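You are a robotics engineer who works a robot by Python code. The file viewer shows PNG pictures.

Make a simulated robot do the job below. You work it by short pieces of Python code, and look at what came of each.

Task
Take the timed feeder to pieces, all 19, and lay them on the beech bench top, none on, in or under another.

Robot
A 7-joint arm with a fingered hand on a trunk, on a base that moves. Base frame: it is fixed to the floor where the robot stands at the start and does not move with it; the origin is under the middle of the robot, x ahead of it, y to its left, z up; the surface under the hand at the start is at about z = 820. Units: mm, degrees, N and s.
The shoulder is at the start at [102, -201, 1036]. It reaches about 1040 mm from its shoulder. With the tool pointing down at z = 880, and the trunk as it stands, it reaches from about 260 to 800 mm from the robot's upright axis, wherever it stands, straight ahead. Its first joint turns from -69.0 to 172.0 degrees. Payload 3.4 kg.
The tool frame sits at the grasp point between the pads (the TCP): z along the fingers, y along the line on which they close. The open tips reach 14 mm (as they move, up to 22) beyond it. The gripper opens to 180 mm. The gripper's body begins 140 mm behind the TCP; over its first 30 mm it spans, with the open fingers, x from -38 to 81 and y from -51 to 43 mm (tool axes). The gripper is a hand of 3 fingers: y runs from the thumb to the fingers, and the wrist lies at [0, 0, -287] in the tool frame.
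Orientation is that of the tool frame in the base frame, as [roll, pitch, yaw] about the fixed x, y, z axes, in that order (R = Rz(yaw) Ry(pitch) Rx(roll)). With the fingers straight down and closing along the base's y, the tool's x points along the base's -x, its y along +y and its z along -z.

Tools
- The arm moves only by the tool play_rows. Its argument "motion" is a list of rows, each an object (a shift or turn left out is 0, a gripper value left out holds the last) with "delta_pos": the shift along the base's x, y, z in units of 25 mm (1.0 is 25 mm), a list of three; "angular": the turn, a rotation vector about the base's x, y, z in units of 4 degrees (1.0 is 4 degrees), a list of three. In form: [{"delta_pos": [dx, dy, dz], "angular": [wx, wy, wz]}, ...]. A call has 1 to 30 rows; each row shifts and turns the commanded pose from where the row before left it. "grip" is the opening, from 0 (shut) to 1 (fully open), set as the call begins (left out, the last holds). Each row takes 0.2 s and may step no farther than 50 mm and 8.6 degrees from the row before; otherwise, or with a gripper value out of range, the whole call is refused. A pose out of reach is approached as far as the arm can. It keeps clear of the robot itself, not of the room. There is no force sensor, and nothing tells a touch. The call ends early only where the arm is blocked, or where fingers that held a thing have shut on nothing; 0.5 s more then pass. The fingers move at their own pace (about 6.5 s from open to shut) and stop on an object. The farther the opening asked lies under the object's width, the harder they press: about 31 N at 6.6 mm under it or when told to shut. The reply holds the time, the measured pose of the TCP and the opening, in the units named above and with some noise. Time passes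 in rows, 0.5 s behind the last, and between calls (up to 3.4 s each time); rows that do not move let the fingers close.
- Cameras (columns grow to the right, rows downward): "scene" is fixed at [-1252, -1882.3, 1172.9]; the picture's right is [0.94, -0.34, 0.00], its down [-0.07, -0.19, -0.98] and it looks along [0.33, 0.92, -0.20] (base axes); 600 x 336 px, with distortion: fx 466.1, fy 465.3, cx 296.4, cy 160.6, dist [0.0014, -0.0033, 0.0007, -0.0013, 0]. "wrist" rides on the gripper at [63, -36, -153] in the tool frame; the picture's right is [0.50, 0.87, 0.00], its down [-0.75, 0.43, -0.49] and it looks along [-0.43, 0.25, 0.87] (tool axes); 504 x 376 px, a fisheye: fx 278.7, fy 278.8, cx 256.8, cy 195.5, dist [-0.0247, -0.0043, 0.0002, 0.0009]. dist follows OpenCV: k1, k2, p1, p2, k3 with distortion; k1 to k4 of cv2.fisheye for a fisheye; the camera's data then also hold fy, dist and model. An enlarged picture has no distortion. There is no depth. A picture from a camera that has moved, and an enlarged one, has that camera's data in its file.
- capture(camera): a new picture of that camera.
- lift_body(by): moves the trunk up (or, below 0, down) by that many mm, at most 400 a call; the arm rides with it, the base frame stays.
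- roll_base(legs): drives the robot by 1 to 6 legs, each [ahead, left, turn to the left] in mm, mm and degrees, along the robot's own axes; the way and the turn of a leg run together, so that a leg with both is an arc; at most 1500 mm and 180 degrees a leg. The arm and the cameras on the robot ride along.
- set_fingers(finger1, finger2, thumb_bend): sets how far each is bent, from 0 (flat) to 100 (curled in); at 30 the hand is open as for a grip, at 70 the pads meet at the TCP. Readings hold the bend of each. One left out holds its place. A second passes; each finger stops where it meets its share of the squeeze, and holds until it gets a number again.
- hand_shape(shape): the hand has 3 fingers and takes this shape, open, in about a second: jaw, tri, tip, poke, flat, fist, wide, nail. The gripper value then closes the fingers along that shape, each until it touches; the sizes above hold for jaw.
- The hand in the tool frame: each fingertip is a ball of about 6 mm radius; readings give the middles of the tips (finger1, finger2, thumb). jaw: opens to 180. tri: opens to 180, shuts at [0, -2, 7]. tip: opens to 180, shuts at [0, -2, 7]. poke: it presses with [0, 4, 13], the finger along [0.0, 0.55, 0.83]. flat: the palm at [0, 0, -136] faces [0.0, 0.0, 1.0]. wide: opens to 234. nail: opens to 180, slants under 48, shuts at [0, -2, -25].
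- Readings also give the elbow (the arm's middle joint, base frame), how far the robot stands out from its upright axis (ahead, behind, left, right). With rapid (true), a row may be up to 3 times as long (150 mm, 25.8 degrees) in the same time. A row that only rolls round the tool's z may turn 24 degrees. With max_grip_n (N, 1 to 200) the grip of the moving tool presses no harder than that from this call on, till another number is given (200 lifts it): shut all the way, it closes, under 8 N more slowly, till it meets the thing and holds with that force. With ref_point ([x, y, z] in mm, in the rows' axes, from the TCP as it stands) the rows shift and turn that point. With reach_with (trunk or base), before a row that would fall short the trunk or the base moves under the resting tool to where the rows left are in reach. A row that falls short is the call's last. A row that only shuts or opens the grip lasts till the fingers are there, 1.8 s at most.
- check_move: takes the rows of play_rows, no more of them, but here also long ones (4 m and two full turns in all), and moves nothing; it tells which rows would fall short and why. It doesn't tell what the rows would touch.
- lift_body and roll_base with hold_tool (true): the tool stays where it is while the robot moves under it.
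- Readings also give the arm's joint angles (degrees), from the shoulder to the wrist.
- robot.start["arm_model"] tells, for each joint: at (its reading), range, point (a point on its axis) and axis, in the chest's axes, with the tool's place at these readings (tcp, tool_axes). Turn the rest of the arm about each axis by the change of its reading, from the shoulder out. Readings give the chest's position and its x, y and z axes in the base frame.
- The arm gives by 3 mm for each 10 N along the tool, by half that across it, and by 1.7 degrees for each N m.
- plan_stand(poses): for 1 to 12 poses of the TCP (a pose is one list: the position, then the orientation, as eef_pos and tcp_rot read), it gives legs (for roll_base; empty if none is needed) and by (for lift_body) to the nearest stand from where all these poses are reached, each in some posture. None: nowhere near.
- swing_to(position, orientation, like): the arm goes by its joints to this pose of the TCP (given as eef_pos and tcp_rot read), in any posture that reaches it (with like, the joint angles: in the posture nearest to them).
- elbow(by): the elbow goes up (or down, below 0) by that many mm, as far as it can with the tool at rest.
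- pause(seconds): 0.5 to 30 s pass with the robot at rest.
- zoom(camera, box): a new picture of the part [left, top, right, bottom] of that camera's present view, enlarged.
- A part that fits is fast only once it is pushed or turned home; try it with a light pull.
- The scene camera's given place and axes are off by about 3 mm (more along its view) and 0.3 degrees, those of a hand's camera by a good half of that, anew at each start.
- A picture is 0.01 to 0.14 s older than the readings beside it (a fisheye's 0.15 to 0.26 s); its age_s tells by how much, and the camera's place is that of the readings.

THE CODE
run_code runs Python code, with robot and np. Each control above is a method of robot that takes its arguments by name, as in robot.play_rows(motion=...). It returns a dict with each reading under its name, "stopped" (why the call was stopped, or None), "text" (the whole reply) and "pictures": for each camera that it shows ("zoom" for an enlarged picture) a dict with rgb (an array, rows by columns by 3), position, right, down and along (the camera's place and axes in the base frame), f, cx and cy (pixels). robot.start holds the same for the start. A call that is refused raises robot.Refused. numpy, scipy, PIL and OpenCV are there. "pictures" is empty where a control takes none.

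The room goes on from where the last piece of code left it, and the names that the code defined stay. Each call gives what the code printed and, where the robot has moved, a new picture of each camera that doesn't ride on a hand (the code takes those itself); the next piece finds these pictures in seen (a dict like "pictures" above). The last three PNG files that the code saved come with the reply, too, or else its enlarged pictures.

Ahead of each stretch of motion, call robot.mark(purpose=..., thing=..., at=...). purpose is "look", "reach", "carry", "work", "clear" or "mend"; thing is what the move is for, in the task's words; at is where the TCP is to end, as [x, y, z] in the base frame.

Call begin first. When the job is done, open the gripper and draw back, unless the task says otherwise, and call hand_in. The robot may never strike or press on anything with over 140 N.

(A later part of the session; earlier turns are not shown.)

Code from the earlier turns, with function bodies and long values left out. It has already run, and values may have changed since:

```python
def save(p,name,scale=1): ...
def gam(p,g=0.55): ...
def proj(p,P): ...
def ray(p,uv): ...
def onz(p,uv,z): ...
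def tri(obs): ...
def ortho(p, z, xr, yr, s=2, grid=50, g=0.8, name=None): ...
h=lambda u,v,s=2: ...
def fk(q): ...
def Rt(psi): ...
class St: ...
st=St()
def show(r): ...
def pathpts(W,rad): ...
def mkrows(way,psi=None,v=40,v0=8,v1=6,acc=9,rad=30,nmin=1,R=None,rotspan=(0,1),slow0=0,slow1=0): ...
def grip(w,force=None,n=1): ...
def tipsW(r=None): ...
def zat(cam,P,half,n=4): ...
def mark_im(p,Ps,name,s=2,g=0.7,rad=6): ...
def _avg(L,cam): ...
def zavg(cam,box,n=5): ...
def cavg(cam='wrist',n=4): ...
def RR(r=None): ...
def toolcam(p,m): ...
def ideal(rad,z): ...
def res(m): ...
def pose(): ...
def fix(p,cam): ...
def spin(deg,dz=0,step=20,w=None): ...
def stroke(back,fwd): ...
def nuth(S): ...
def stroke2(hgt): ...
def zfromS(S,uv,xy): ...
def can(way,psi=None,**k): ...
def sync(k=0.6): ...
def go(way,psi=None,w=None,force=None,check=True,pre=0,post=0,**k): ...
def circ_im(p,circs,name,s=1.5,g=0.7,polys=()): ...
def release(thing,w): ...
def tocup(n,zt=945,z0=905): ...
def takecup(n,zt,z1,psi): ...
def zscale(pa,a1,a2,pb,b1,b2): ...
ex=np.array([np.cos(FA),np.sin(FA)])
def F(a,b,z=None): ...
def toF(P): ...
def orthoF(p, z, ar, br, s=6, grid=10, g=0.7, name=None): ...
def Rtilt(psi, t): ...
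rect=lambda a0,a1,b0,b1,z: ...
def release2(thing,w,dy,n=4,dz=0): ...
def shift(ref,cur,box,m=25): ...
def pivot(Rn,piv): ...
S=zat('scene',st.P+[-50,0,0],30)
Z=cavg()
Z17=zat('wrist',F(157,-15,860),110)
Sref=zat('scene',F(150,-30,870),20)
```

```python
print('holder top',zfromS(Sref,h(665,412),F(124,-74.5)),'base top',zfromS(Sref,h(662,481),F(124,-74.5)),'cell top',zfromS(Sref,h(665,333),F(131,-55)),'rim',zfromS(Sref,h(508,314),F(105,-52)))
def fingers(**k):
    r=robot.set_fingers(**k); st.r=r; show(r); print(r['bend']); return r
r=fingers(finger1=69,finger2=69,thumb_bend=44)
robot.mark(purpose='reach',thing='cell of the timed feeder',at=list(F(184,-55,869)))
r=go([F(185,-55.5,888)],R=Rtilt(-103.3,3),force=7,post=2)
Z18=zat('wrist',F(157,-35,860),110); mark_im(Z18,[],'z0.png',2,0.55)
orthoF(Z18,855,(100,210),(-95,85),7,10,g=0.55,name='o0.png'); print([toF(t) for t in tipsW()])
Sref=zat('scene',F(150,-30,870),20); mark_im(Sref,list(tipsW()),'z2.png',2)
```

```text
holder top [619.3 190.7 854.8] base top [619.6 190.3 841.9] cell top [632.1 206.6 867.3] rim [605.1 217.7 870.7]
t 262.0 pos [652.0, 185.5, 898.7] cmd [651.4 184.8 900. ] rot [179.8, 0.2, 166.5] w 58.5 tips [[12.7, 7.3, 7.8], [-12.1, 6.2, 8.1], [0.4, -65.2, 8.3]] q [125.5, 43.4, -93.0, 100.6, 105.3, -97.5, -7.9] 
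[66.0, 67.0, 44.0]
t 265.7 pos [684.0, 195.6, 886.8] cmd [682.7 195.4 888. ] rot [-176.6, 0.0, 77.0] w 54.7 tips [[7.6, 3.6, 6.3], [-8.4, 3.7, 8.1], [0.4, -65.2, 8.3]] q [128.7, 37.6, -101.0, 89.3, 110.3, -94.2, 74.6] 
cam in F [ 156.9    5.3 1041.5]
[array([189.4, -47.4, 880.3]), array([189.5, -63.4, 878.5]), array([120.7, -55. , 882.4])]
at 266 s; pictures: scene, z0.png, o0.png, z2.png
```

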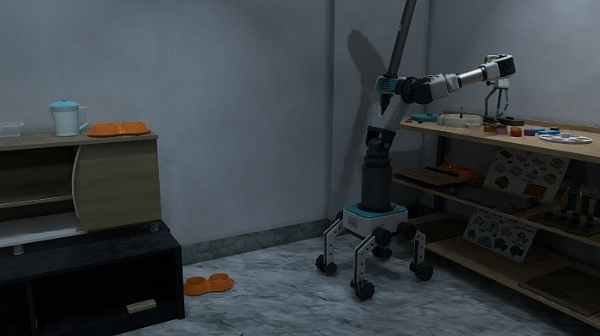

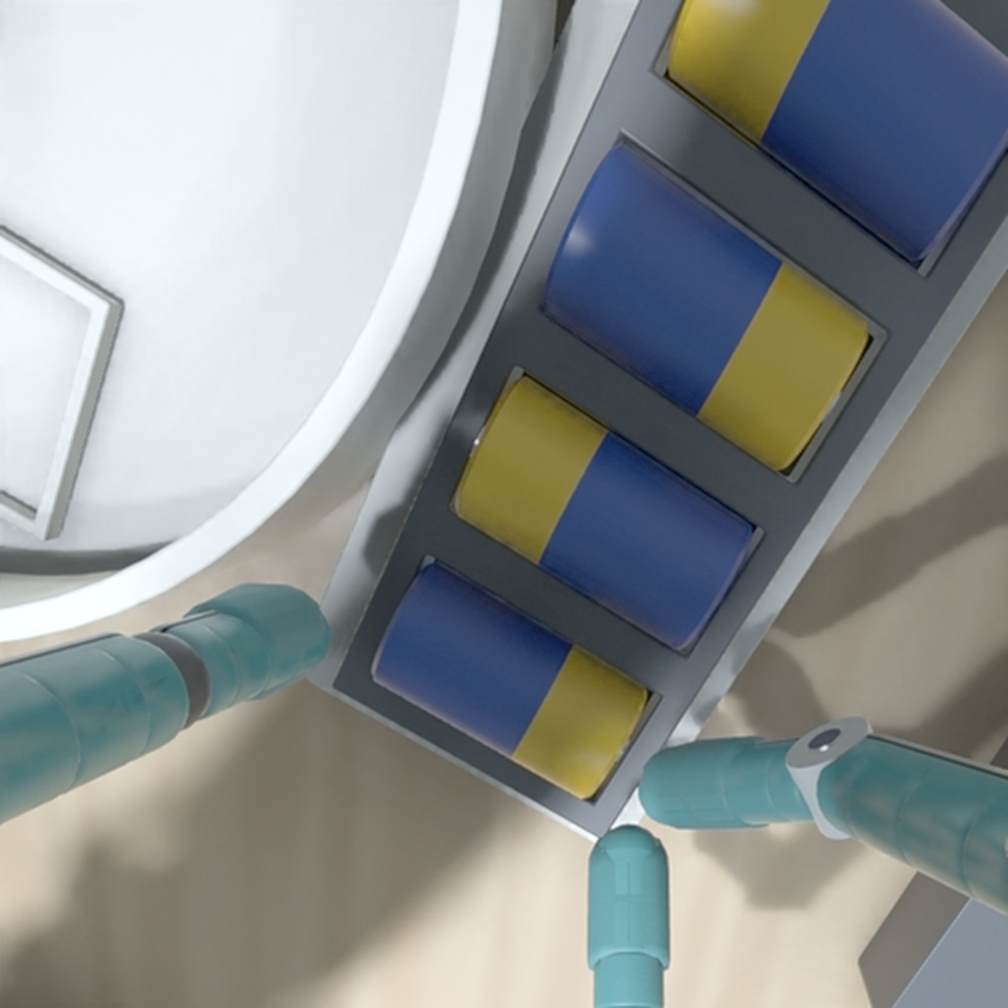

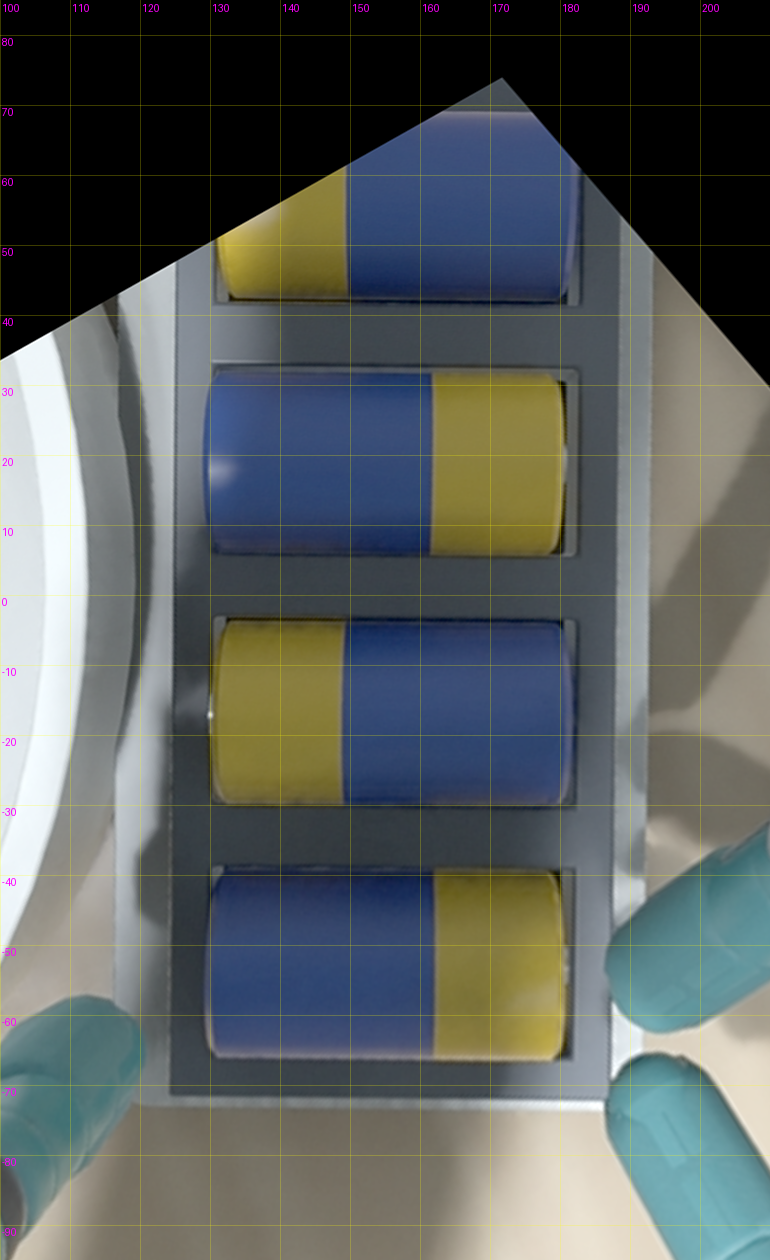

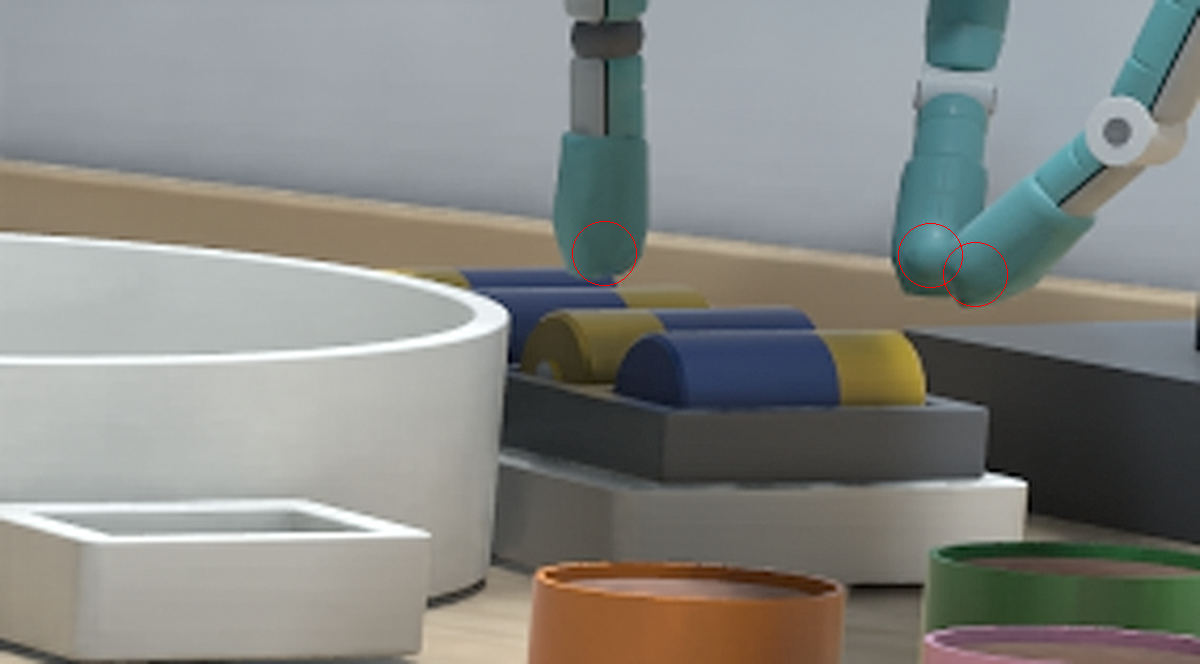

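```python
sync(0.0)
r=go([F(185,-53.2,878),F(185,-53.2,869.5),F(181,-53.2,869.3)],R=Rtilt(-103.5,2),v=6,v0=5,v1=3,rad=3)
r=fingers(finger1=70,finger2=70,thumb_bend=53)
Z=zat('wrist',F(160,-53,860),70); mark_im(Z,[],'z0.png',1.5,0.55)
Sref=zat('scene',F(150,-30,870),20); mark_im(Sref,list(tipsW()),'z2.png',2); print([toF(t) for t in tipsW()])
```

```text
t 267.0 pos [680.3, 198.3, 869.3] cmd [679.3 198.6 869.3] rot [-177.7, 0.1, 76.6] w 54.6 tips [[7.6, 3.6, 6.3], [-7.3, 5.1, 7.1], [0.4, -65.2, 8.3]] q [127.5, 38.1, -102.4, 91.9, 108.6, -91.5, 76.5] 
t 268.3 pos [680.2, 199.4, 868.7] cmd [679.3 198.6 869.3] rot [-177.7, 0.1, 76.6] w 44.2 tips [[5.2, 4.0, 7.9], [-6.4, 4.3, 7.7], [-0.3, -54.8, 7.8]] q [127.6, 38.1, -102.3, 92.0, 108.7, -91.5, 76.5] 
[70.0, 69.0, 47.0]
[array([185.4, -47. , 860.6]), array([185.7, -58.6, 860.8]), array([126.6, -52.4, 863.1])]
at 268 s; pictures: scene, z0.png, z2.png
```

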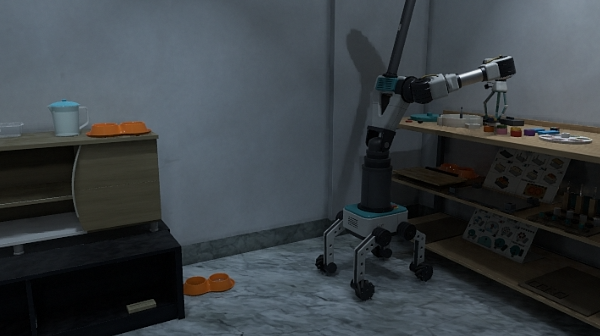

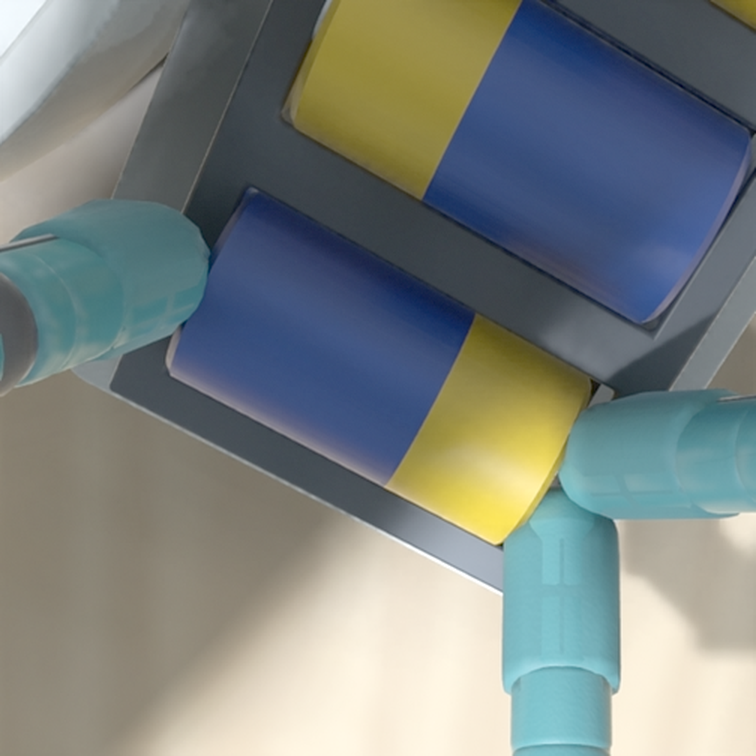

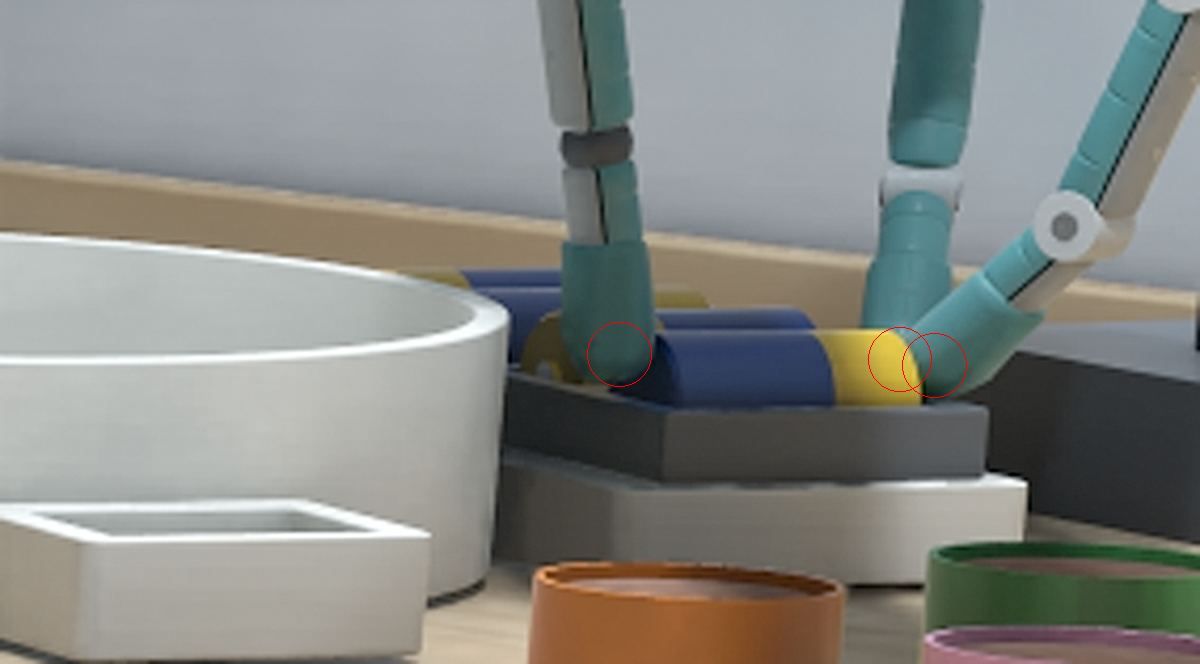

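```python
def stay():
    S=zat('scene',F(150,-30,870),20,3)
    t=-shift(Sref,S,(120,150,250,190),12)[1]/2.8; hh=-shift(Sref,S,(440,208,520,250),12)[1]/2.8; h2=-shift(Sref,S,(470,195,505,222),20)[1]/2.8
    print('tub %.1f box %.1f holder %.1f'%(t,hh,h2)); return S,max(t,hh,h2)
robot.mark(purpose='carry',thing='cell of the timed feeder',at=[745,5,847])
r=go([st.P+[0,0,7]],nmin=3,check=False)
S,m=stay(); mark_im(S,[],'z1.png',1.5)
if m<1:
    r=go([st.P+[0,0,13]],v=7,v0=5,v1=7,check=False); S,m=stay(); mark_im(S,[],'z2.png',1.5)
Z=zat('wrist',F(160,-53,870),70); mark_im(Z,[],'z0.png',1.5,0.55)
```

```text
t 269.3 pos [679.3, 199.1, 872.7] cmd [679.3 198.6 876.3] rot [-177.7, 0.2, 76.6] w 44.1 tips [[5.7, 4.7, 9.5], [-5.8, 5.2, 8.2], [-0.1, -54.0, 8.0]] q [127.9, 38.1, -102.1, 92.1, 108.9, -91.9, 76.7] 
tub -0.0 box 0.0 holder 0.2
t 270.2 pos [678.8, 198.7, 886.7] cmd [679.3 198.6 889.3] rot [-177.7, 0.1, 76.6] w 44.3 tips [[5.7, 4.7, 9.5], [-5.8, 5.2, 8.2], [-0.1, -54.0, 8.0]] q [128.6, 38.0, -101.3, 91.5, 109.6, -93.3, 76.5] 
tub 0.0 box 0.0 holder 0.3
at 270 s; pictures: scene, z1.png, z2.png, z0.png
```

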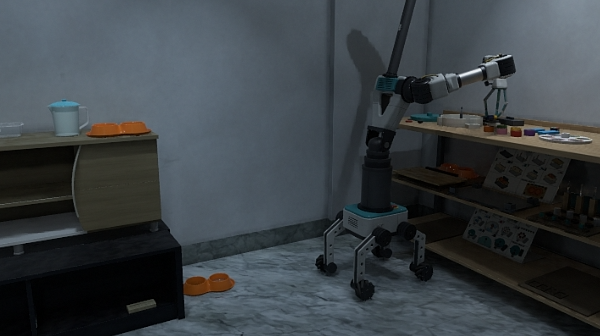

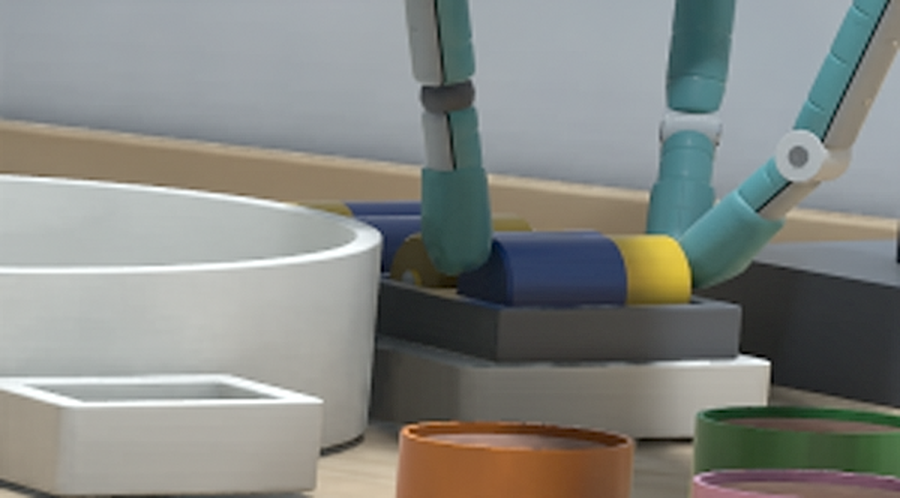

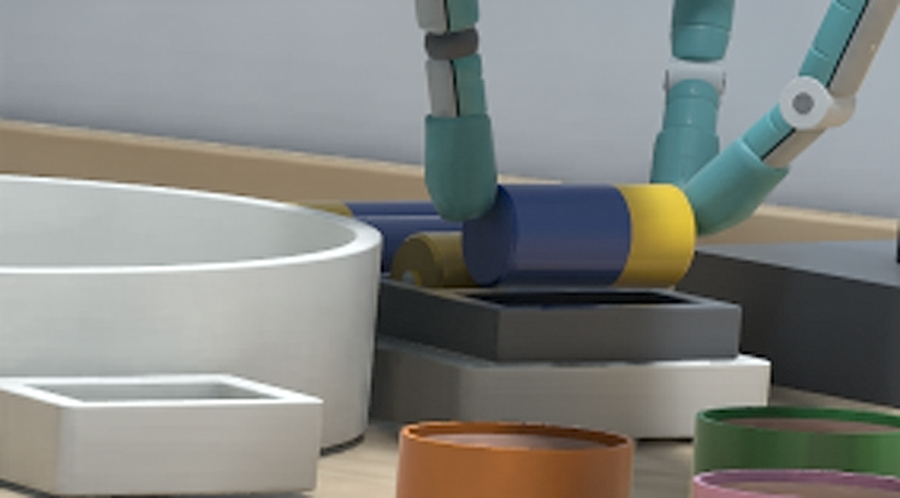

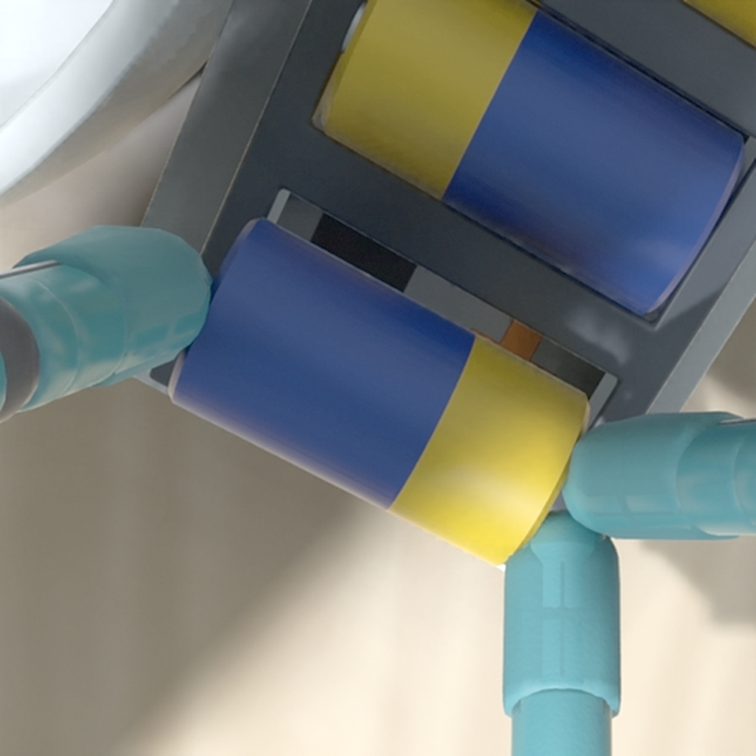

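```python
sync(0.6)
cplace=[(730,-3),(730,85),(680,41),(665,125)]
def putcell(k,z=848):
    p_=cplace[k]
    robot.mark(purpose='carry',thing='cell of the timed feeder',at=[*p_,z])
    go([[*st.P[:2],912],[*p_,897],[*p_,z]],R=Rtilt(-95,2),rad=20,v=30,acc=7,v0=7,slow1=6,v1=3,rotspan=(0.15,0.85),post=1)
    Z=zat('wrist',st.P+[-25,0,-15],120); mark_im(Z,[],'z0.png',1.5)
    S=zat('scene',st.P+[-25,0,0],20); mark_im(S,[],'z1.png',1.5)
putcell(0)
```

```text
t 273.4 pos [730.4, -4.3, 849.4] cmd [730.  -3. 848.] rot [-177.8, 0.3, 85.0] w 44.2 tips [[5.7, 4.7, 9.5], [-5.8, 5.2, 8.2], [-0.1, -54.0, 8.0]] q [125.2, 51.7, -103.7, 81.6, 102.4, -94.9, 44.8]
at 273 s; pictures: scene, z0.png, z1.png
```

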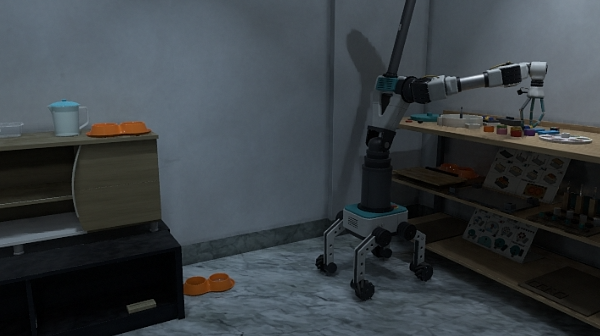

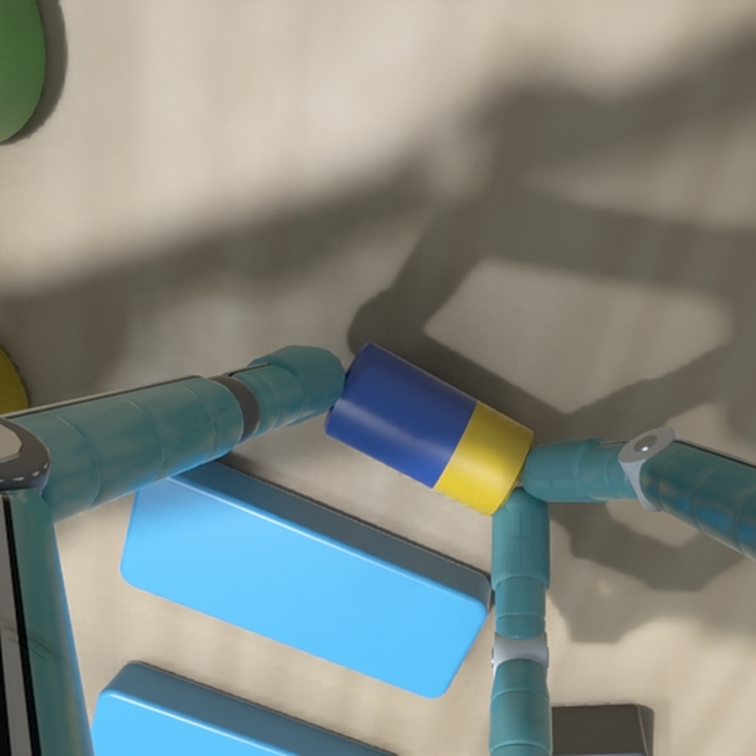

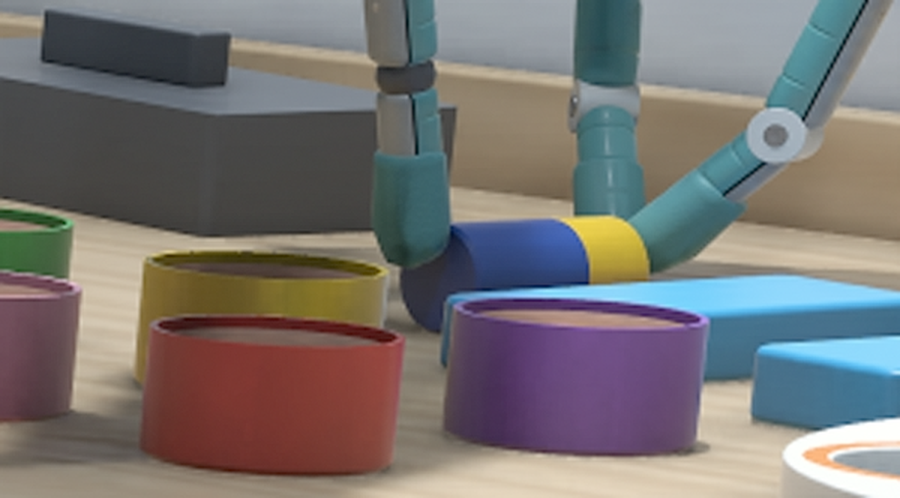

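```python
S=zat('scene',st.P+[-25,0,0],20); zt=zfromS(S,h(452,224,1.5),[680,0]); print(zt, zfromS(S,h(428,332,1.5),[680,0]))
def leavecell(nextP,Rn,thing='cell'):
    robot.mark(purpose='clear',thing='cell of the timed feeder',at=[float(x) for x in st.P])
    fingers(thumb_bend=44.5)
    Z=zat('wrist',st.P+[-25,0,-15],120); mark_im(Z,[],'z1.png',1.2)
    P=st.P+st.R.apply([0,3,0])*[1,1,0]
    robot.mark(purpose='reach',thing=thing+' of the timed feeder',at=[*nextP[:2],869])
    go([P+[0,0,0.5],[*P[:2],895],[*nextP[:2],912],nextP],R=Rn,rad=20,v0=3,slow0=3,acc=7,v1=6,rotspan=(0.15,0.85),post=2)
assert zt[2]<849
leavecell(F(184,-17,888),Rtilt(-103.5,2.5))
Z18=zat('wrist',F(157,-10,860),110); mark_im(Z18,[],'z0.png',1.5,0.55)
orthoF(Z18,862,(100,210),(-60,85),7,10,g=0.55,name='o0.png'); print([toF(t) for t in tipsW()],toF(pose()[0]))
```

```text
[682.3  -2.3 847.1] [680.3  -0.4 821.5]
t 274.5 pos [731.7, -3.8, 847.4] cmd [730.  -3. 848.] rot [-177.8, 0.3, 85.0] w 53.9 tips [[5.8, 3.9, 9.3], [-4.9, 2.0, 8.2], [-0.3, -65.0, 6.8]] q [125.1, 51.7, -103.7, 81.6, 102.3, -94.8, 44.7] 
[69.0, 70.0, 44.0]
t 277.6 pos [688.5, 234.9, 887.7] cmd [690.6 233.1 888. ] rot [-177.3, 0.0, 76.6] w 53.9 tips [[5.8, 3.9, 9.3], [-4.9, 2.0, 8.2], [-0.3, -65.0, 6.8]] q [127.7, 32.6, -101.0, 86.2, 110.4, -93.0, 76.4] 
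cam in F [ 152.8   44.3 1041.7]
[array([185.1, -10. , 878.2]), array([183.2, -20.6, 879.4]), array([116.3, -15.9, 884. ])] [182.8 -16.4 887.9]
at 278 s; pictures: scene, z1.png, z0.png, o0.png
```

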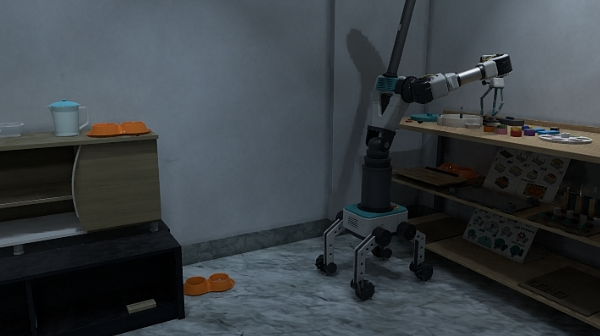

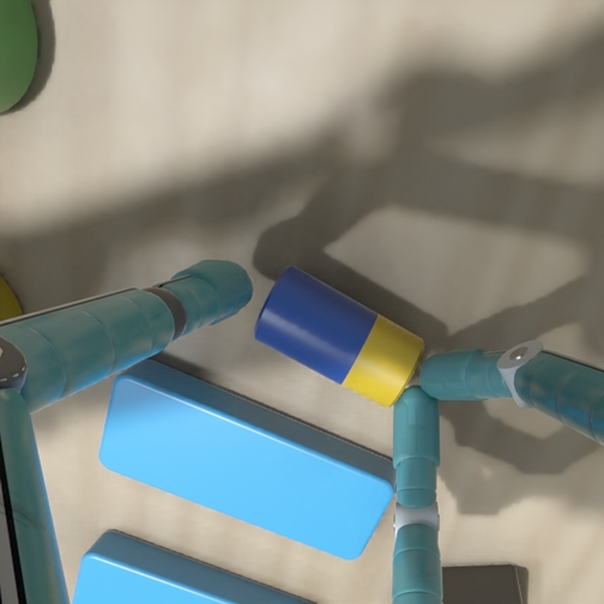

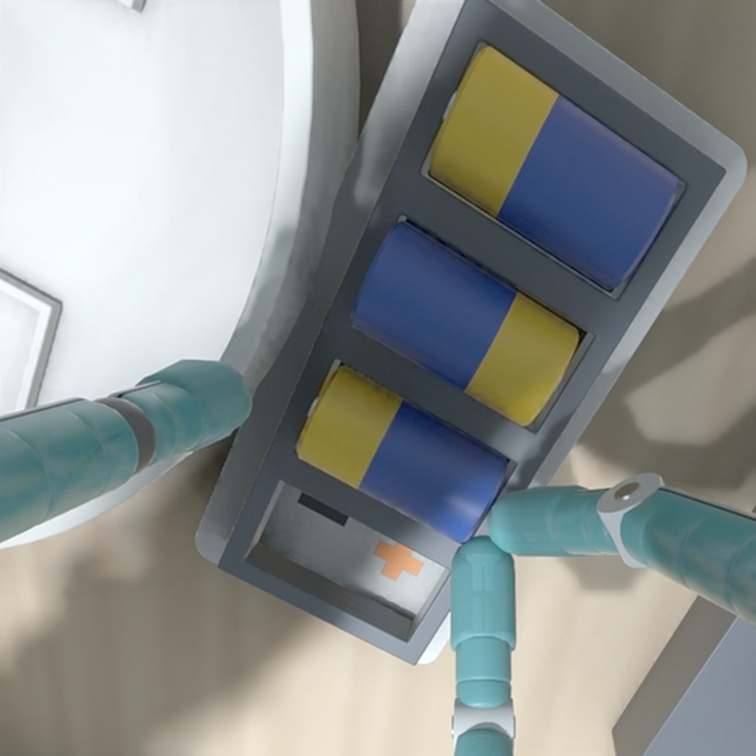

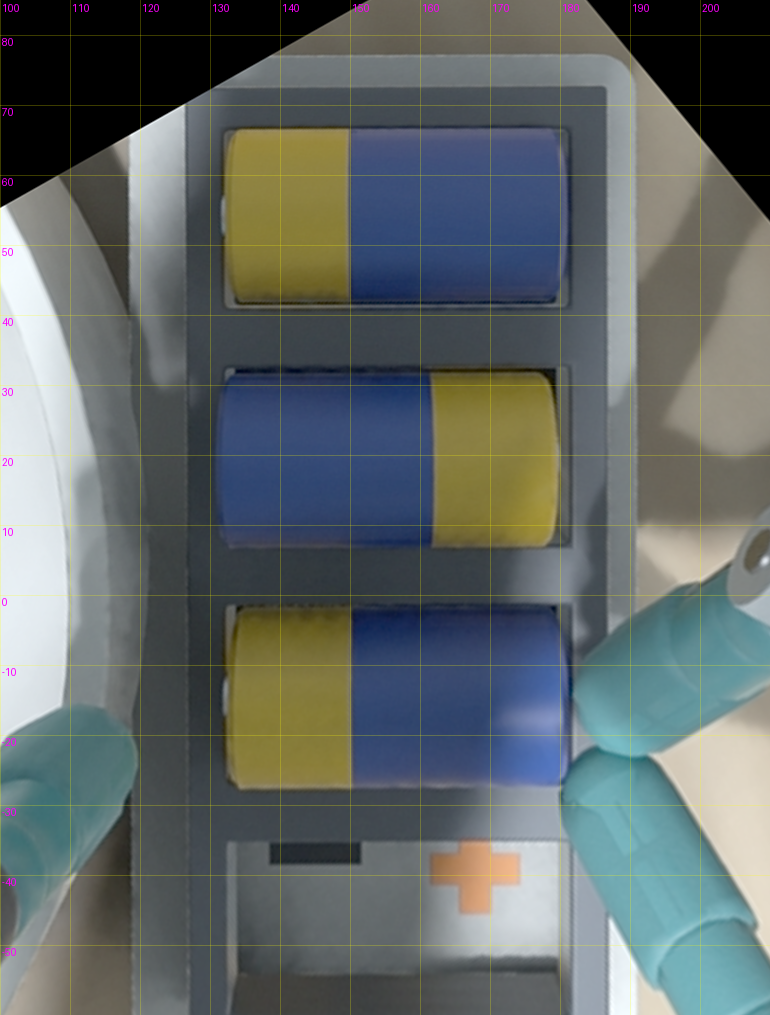

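```python
def pinch(a,b,t=1.5,tb=None):
    global Sref
    if tb is not None: fingers(thumb_bend=tb)
    go([F(a,b,882),F(a,b,869.5)],R=Rtilt(-103.5,t),v=5,v0=5,v1=3,rad=2)
    print([toF(t_) for t_ in tipsW()])
    Z=zat('wrist',F(155,b,860),70); mark_im(Z,[],'z1.png',1.3,0.55)
    fingers(finger1=70,finger2=70,thumb_bend=53)
    go([F(a-3.5,b,869.5)],nmin=2,check=False)
    Z=zat('wrist',F(155,b,860),70); mark_im(Z,[],'z0.png',1.3,0.55)
    Sref=zat('scene',F(150,-30,870),20); mark_im(Sref,list(tipsW()),'z2.png',2); print([toF(t_) for t_ in tipsW()])
pinch(187.5,-17.2,tb=46.2)
```

```text
t 278.4 pos [688.4, 234.9, 887.5] cmd [690.6 233.1 888. ] rot [-177.2, 0.0, 76.6] w 50.5 tips [[5.8, 3.9, 9.3], [-4.9, 2.0, 8.2], [0.1, -61.4, 7.0]] q [127.7, 32.7, -101.0, 86.2, 110.4, -93.0, 76.4] 
[69.0, 70.0, 46.0]
t 279.8 pos [694.2, 232.5, 870.1] cmd [693.9 232.1 869.5] rot [-178.3, 0.2, 76.6] w 49.8 tips [[5.8, 3.9, 9.3], [-4.9, 2.0, 8.2], [0.1, -61.4, 7.0]] q [126.2, 32.9, -101.5, 87.0, 108.2, -91.3, 76.5] 
[array([191.3, -11. , 860.7]), array([189.4, -21.7, 861.9]), array([126.1, -16.6, 864.9])]
t 280.6 pos [693.8, 231.7, 869.0] cmd [693.9 232.1 869.5] rot [-178.2, 0.3, 76.9] w 45.7 tips [[5.7, 3.3, 7.7], [-6.3, 2.6, 7.3], [0.1, -57.4, 6.6]] q [126.2, 32.9, -101.5, 87.0, 108.3, -91.3, 76.5] 
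[70.0, 70.0, 48.0]
t 281.7 pos [691.8, 233.2, 869.4] cmd [690.5 232.9 869.5] rot [-178.3, 0.2, 76.8] w 44.2 tips [[6.7, 4.3, 8.0], [-5.9, 3.9, 7.0], [0.2, -55.0, 6.1]] q [126.3, 33.2, -101.5, 87.7, 108.3, -91.3, 77.1] 
[array([189.2, -10. , 861.3]), array([188.9, -22.6, 862.3]), array([130. , -16.6, 864.9])]
at 282 s; pictures: scene, z1.png, z0.png, z2.png
```

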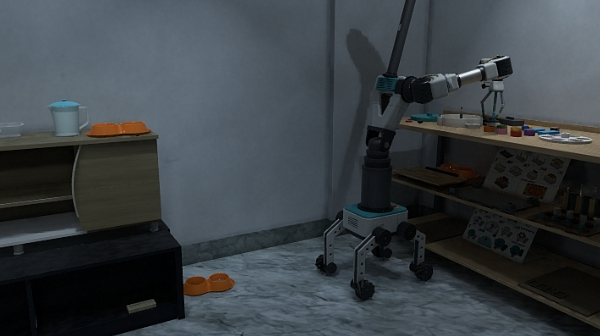

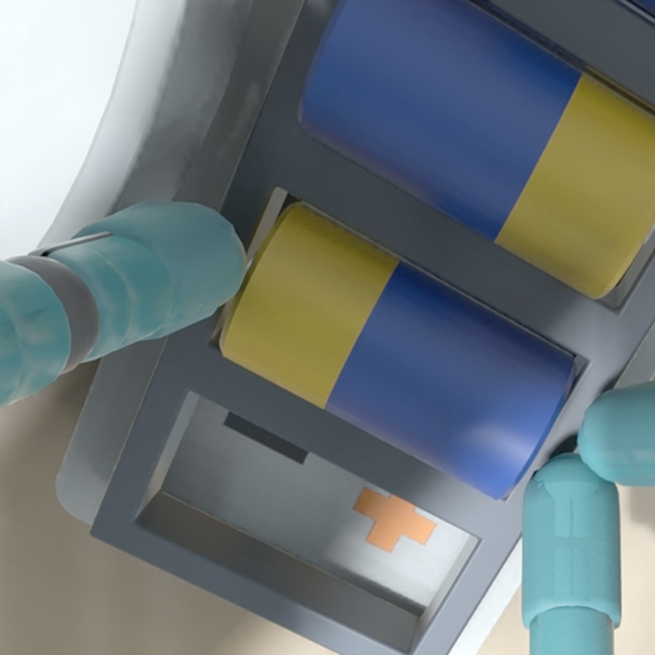

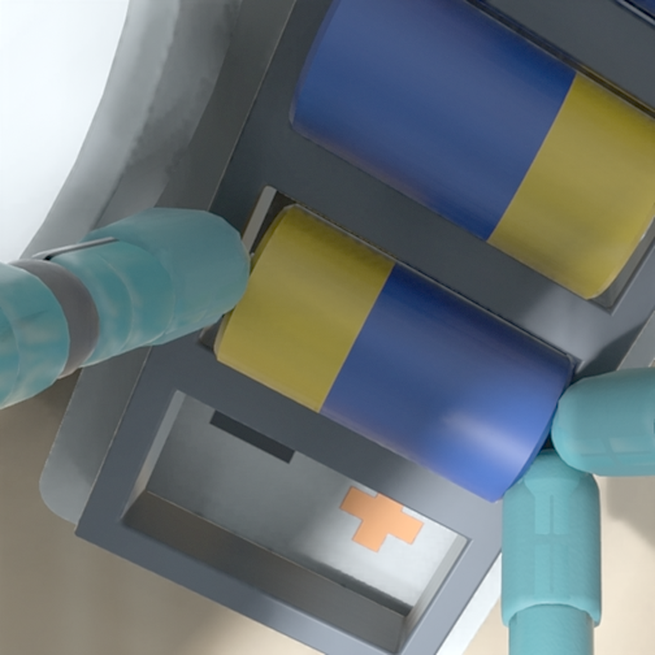

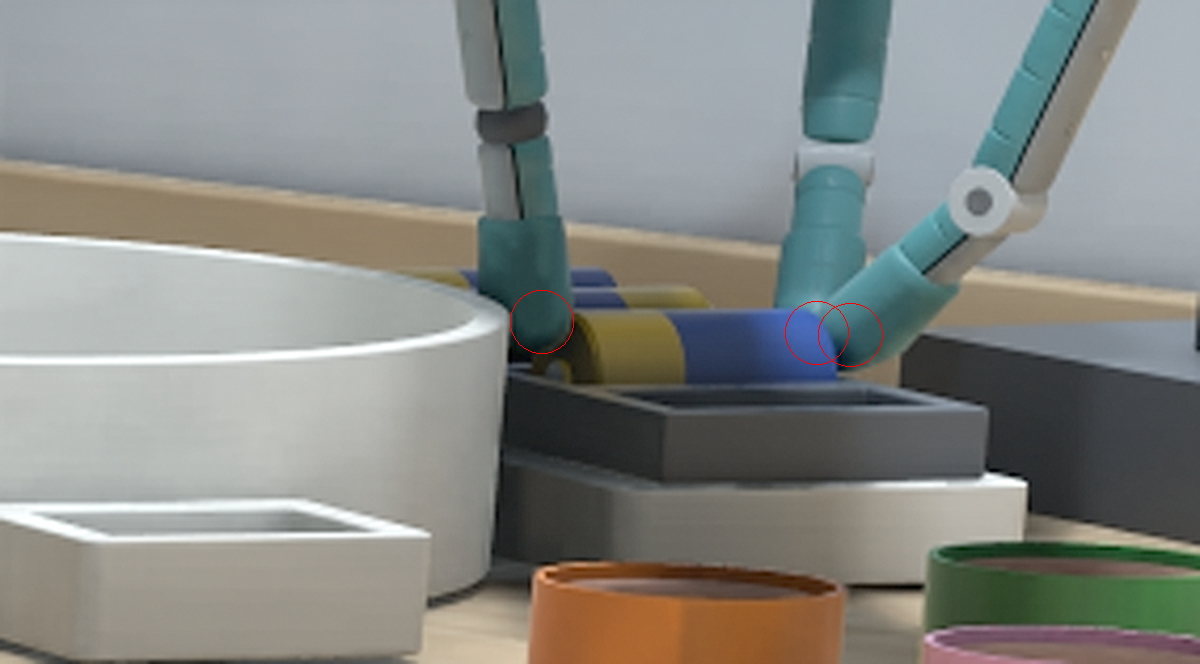

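```python
def liftcell(k):
    robot.mark(purpose='carry',thing='cell of the timed feeder',at=[*cplace[k],848])
    go([st.P+np.r_[-0.7*ex,3],st.P+np.r_[-0.7*ex,16]],v=5,v0=2.5,acc=1.5,v1=5,rad=1,check=False); S,m=stay(); mark_im(S,[],'z2.png',1.5)
    return m<1 and 42<st.r['grip_width']<47
if liftcell(1): putcell(1)
```

```text
t 283.2 pos [691.3, 232.6, 885.0] cmd [689.8 233.1 885.5] rot [-178.3, 0.3, 76.7] w 43.5 tips [[6.5, 3.1, 7.7], [-5.2, 3.3, 7.3], [0.2, -55.0, 6.1]] q [127.3, 32.9, -100.6, 87.0, 108.9, -92.8, 77.0] 
tub 0.0 box -0.0 holder 0.0
t 286.0 pos [731.9, 85.5, 848.1] cmd [730.  85. 848.] rot [-177.9, 0.1, 84.8] w 43.3 tips [[5.4, 3.6, 7.7], [-4.3, 3.2, 7.9], [0.2, -55.0, 6.1]] q [124.6, 44.6, -102.6, 83.1, 104.0, -93.3, 53.4]
at 286 s; pictures: scene, z2.png, z0.png, z1.png
```

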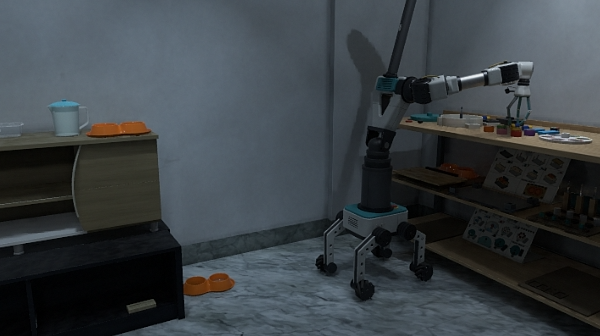

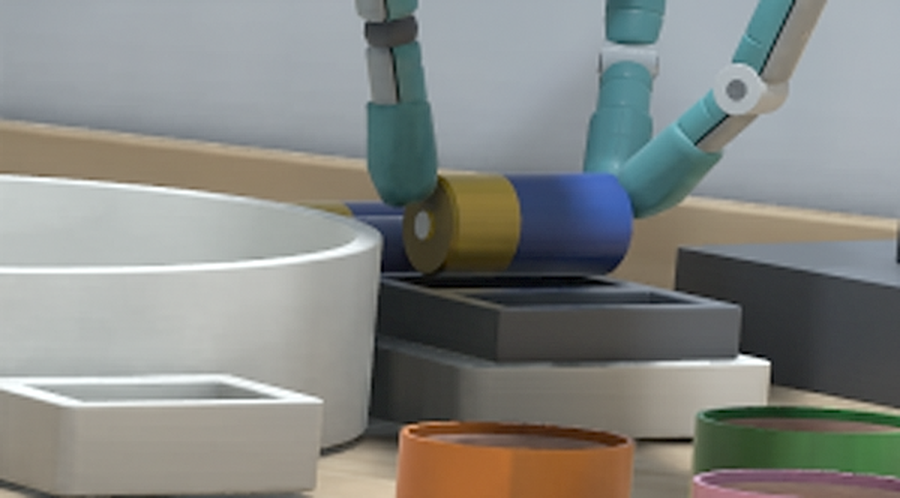

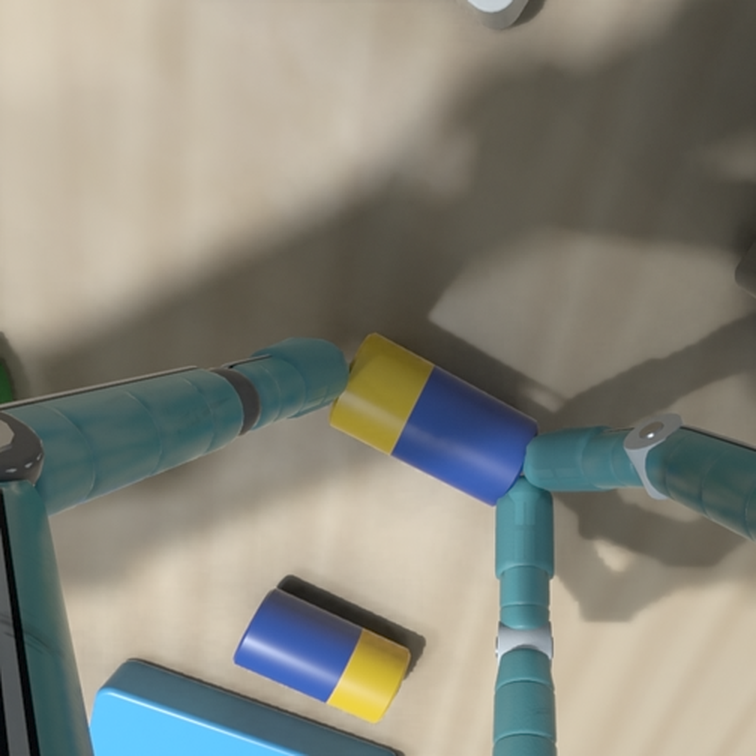

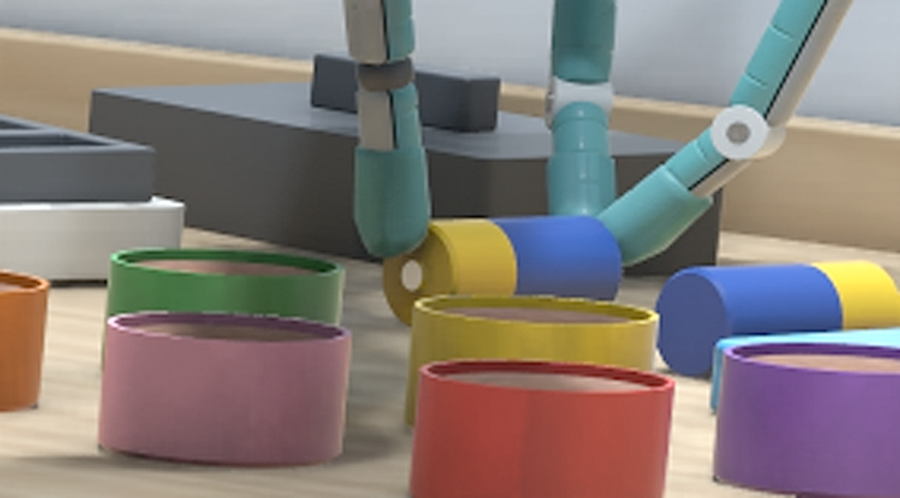

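```python
S=zat('scene',st.P+[-25,0,0],20); zt=zfromS(S,h(412,275,1.5),[681,89]); print(zt)
def leavecell(nextP,Rn,thing='cell',tb=46.2):
    robot.mark(purpose='clear',thing='cell of the timed feeder',at=[float(x) for x in st.P])
    fingers(thumb_bend=tb)
    Z=zat('wrist',st.P+[-25,0,-15],120); mark_im(Z,[],'z1.png',1.2)
    P=st.P+st.R.apply([0,2,0])*[1,1,0]
    robot.mark(purpose='reach',thing=thing+' of the timed feeder',at=[*nextP[:2],869])
    go([P+[0,0,0.5],[*P[:2],895],[*nextP[:2],912],nextP],R=Rn,rad=20,v0=2,slow0=2,acc=7,v1=6,rotspan=(0.15,0.85),post=2)
assert zt[2]<835.5
leavecell(F(185.5,19,888),Rtilt(-103.5,1.5))
Z18=zat('wrist',F(157,20,860),110); mark_im(Z18,[],'z0.png',1.5,0.55)
orthoF(Z18,862,(100,210),(-30,85),7,10,g=0.55,name='o0.png'); print([toF(t) for t in tipsW()],toF(pose()[0]))
```

```text
[680.6  89.4 834. ]
t 286.9 pos [732.2, 85.5, 846.5] cmd [730.  85. 848.] rot [-178.0, 0.1, 84.8] w 49.5 tips [[6.2, 3.5, 7.2], [-5.5, 3.2, 6.3], [0.3, -61.2, 7.3]] q [124.5, 44.6, -102.6, 83.2, 104.0, -93.3, 53.4] 
[70.0, 70.0, 46.0]
t 289.8 pos [702.1, 268.4, 890.0] cmd [700.3 267.8 888. ] rot [-178.2, 0.3, 76.6] w 49.4 tips [[6.2, 3.5, 7.2], [-5.5, 3.2, 6.3], [0.3, -61.2, 7.3]] q [127.4, 27.4, -101.0, 81.4, 110.0, -92.6, 76.8] 
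cam in F [ 153.7   80.6 1042.1]
[array([190.4,  26.1, 882.7]), array([190.1,  14.4, 883.6]), array([125.7,  20.4, 884.6])] [186.3  19.5 889. ]
at 290 s; pictures: scene, z1.png, z0.png, o0.png
```

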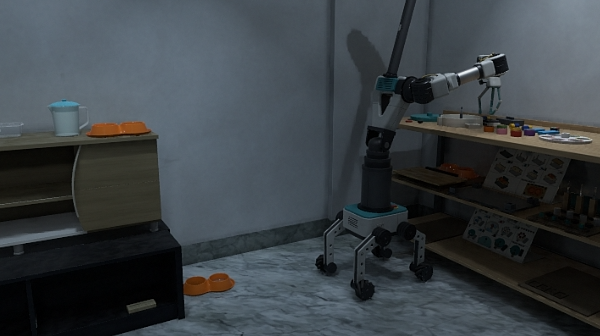

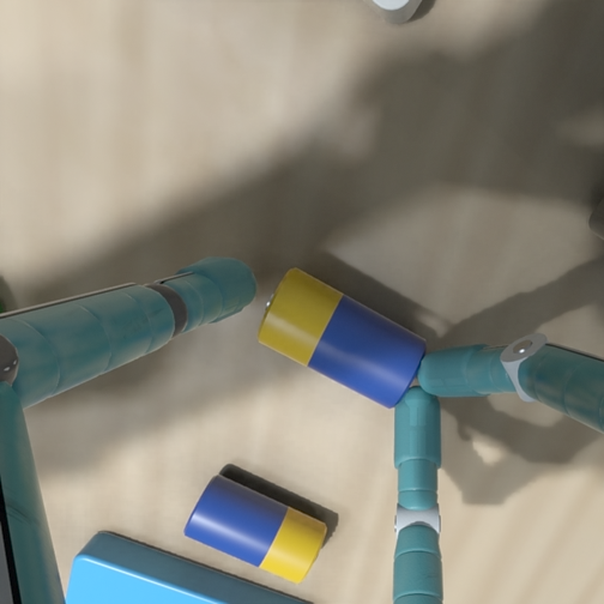

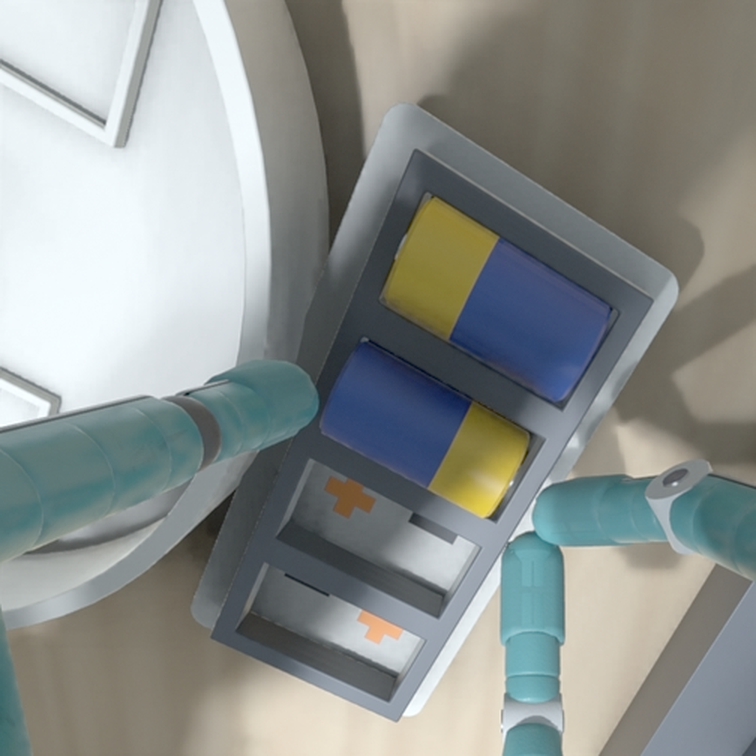

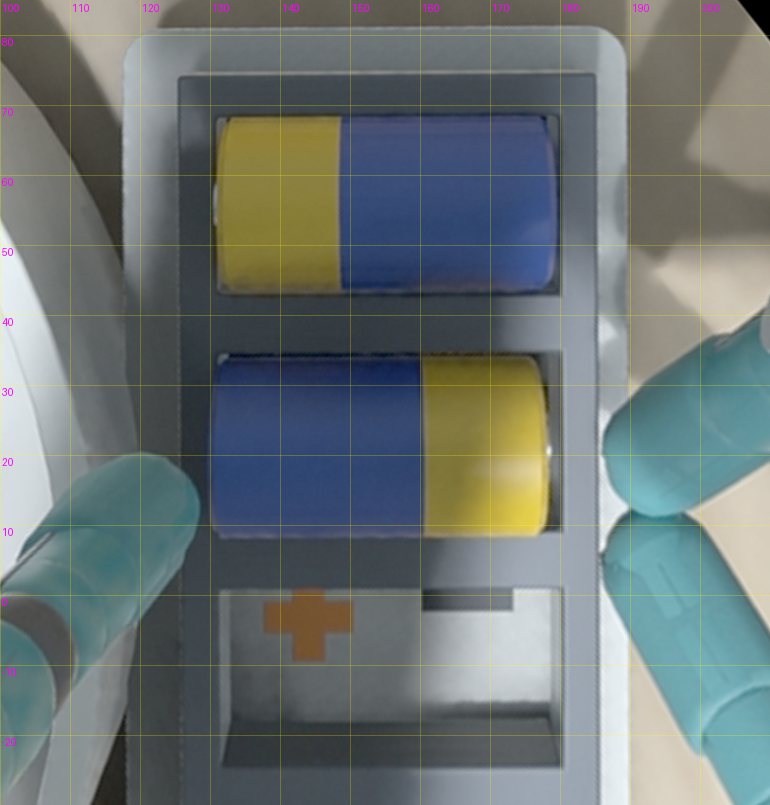

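```python
st.P[2]+=0.8
pinch(183.9,18.4)
assert 42<st.r['grip_width']<47
if liftcell(2): putcell(2)
```

```text
t 291.1 pos [698.6, 267.3, 868.8] cmd [698.6 267.6 869.5] rot [-178.2, 0.2, 76.5] w 49.4 tips [[6.2, 3.5, 7.2], [-5.5, 3.2, 6.3], [0.3, -61.2, 7.3]] q [125.9, 28.4, -101.4, 83.6, 108.7, -90.8, 77.7] 
[array([187.3,  24.3, 861.5]), array([186.9,  12.6, 862.4]), array([122.6,  18.6, 863.4])]
t 292.2 pos [699.1, 267.1, 869.4] cmd [698.6 267.6 869.5] rot [-178.1, 0.1, 76.6] w 43.6 tips [[6.5, 3.1, 8.0], [-5.1, 3.4, 7.9], [0.0, -54.5, 6.9]] q [125.9, 28.4, -101.4, 83.6, 108.8, -90.8, 77.7] 
[70.0, 70.0, 48.0]
t 293.3 pos [696.9, 268.0, 869.2] cmd [695.2 268.4 869.5] rot [-178.2, 0.0, 76.5] w 43.8 tips [[5.9, 5.2, 7.1], [-7.3, 4.3, 8.0], [-0.3, -52.6, 7.1]] q [126.0, 28.5, -101.3, 84.2, 108.7, -90.7, 78.2] 
[array([187.1,  24.3, 861.9]), array([186.2,  11.1, 861.1]), array([129.4,  18.3, 863.8])]
t 294.5 pos [694.9, 269.1, 884.6] cmd [694.5 268.6 885.5] rot [-178.2, 0.0, 76.5] w 43.4 tips [[5.9, 2.4, 7.1], [-5.6, 3.0, 6.6], [0.2, -55.1, 6.8]] q [126.8, 28.3, -100.5, 83.6, 109.4, -92.2, 78.1] 
tub -0.0 box -0.0 holder 0.0
t 297.8 pos [681.8, 42.2, 847.5] cmd [680.  41. 848.] rot [-177.9, 0.1, 84.8] w 43.4 tips [[5.9, 2.4, 7.1], [-5.6, 3.0, 6.6], [0.2, -55.1, 6.8]] q [127.6, 54.9, -104.0, 96.1, 104.0, -93.8, 55.9]
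at 298 s; pictures: scene, z2.png, z0.png, z1.png
```

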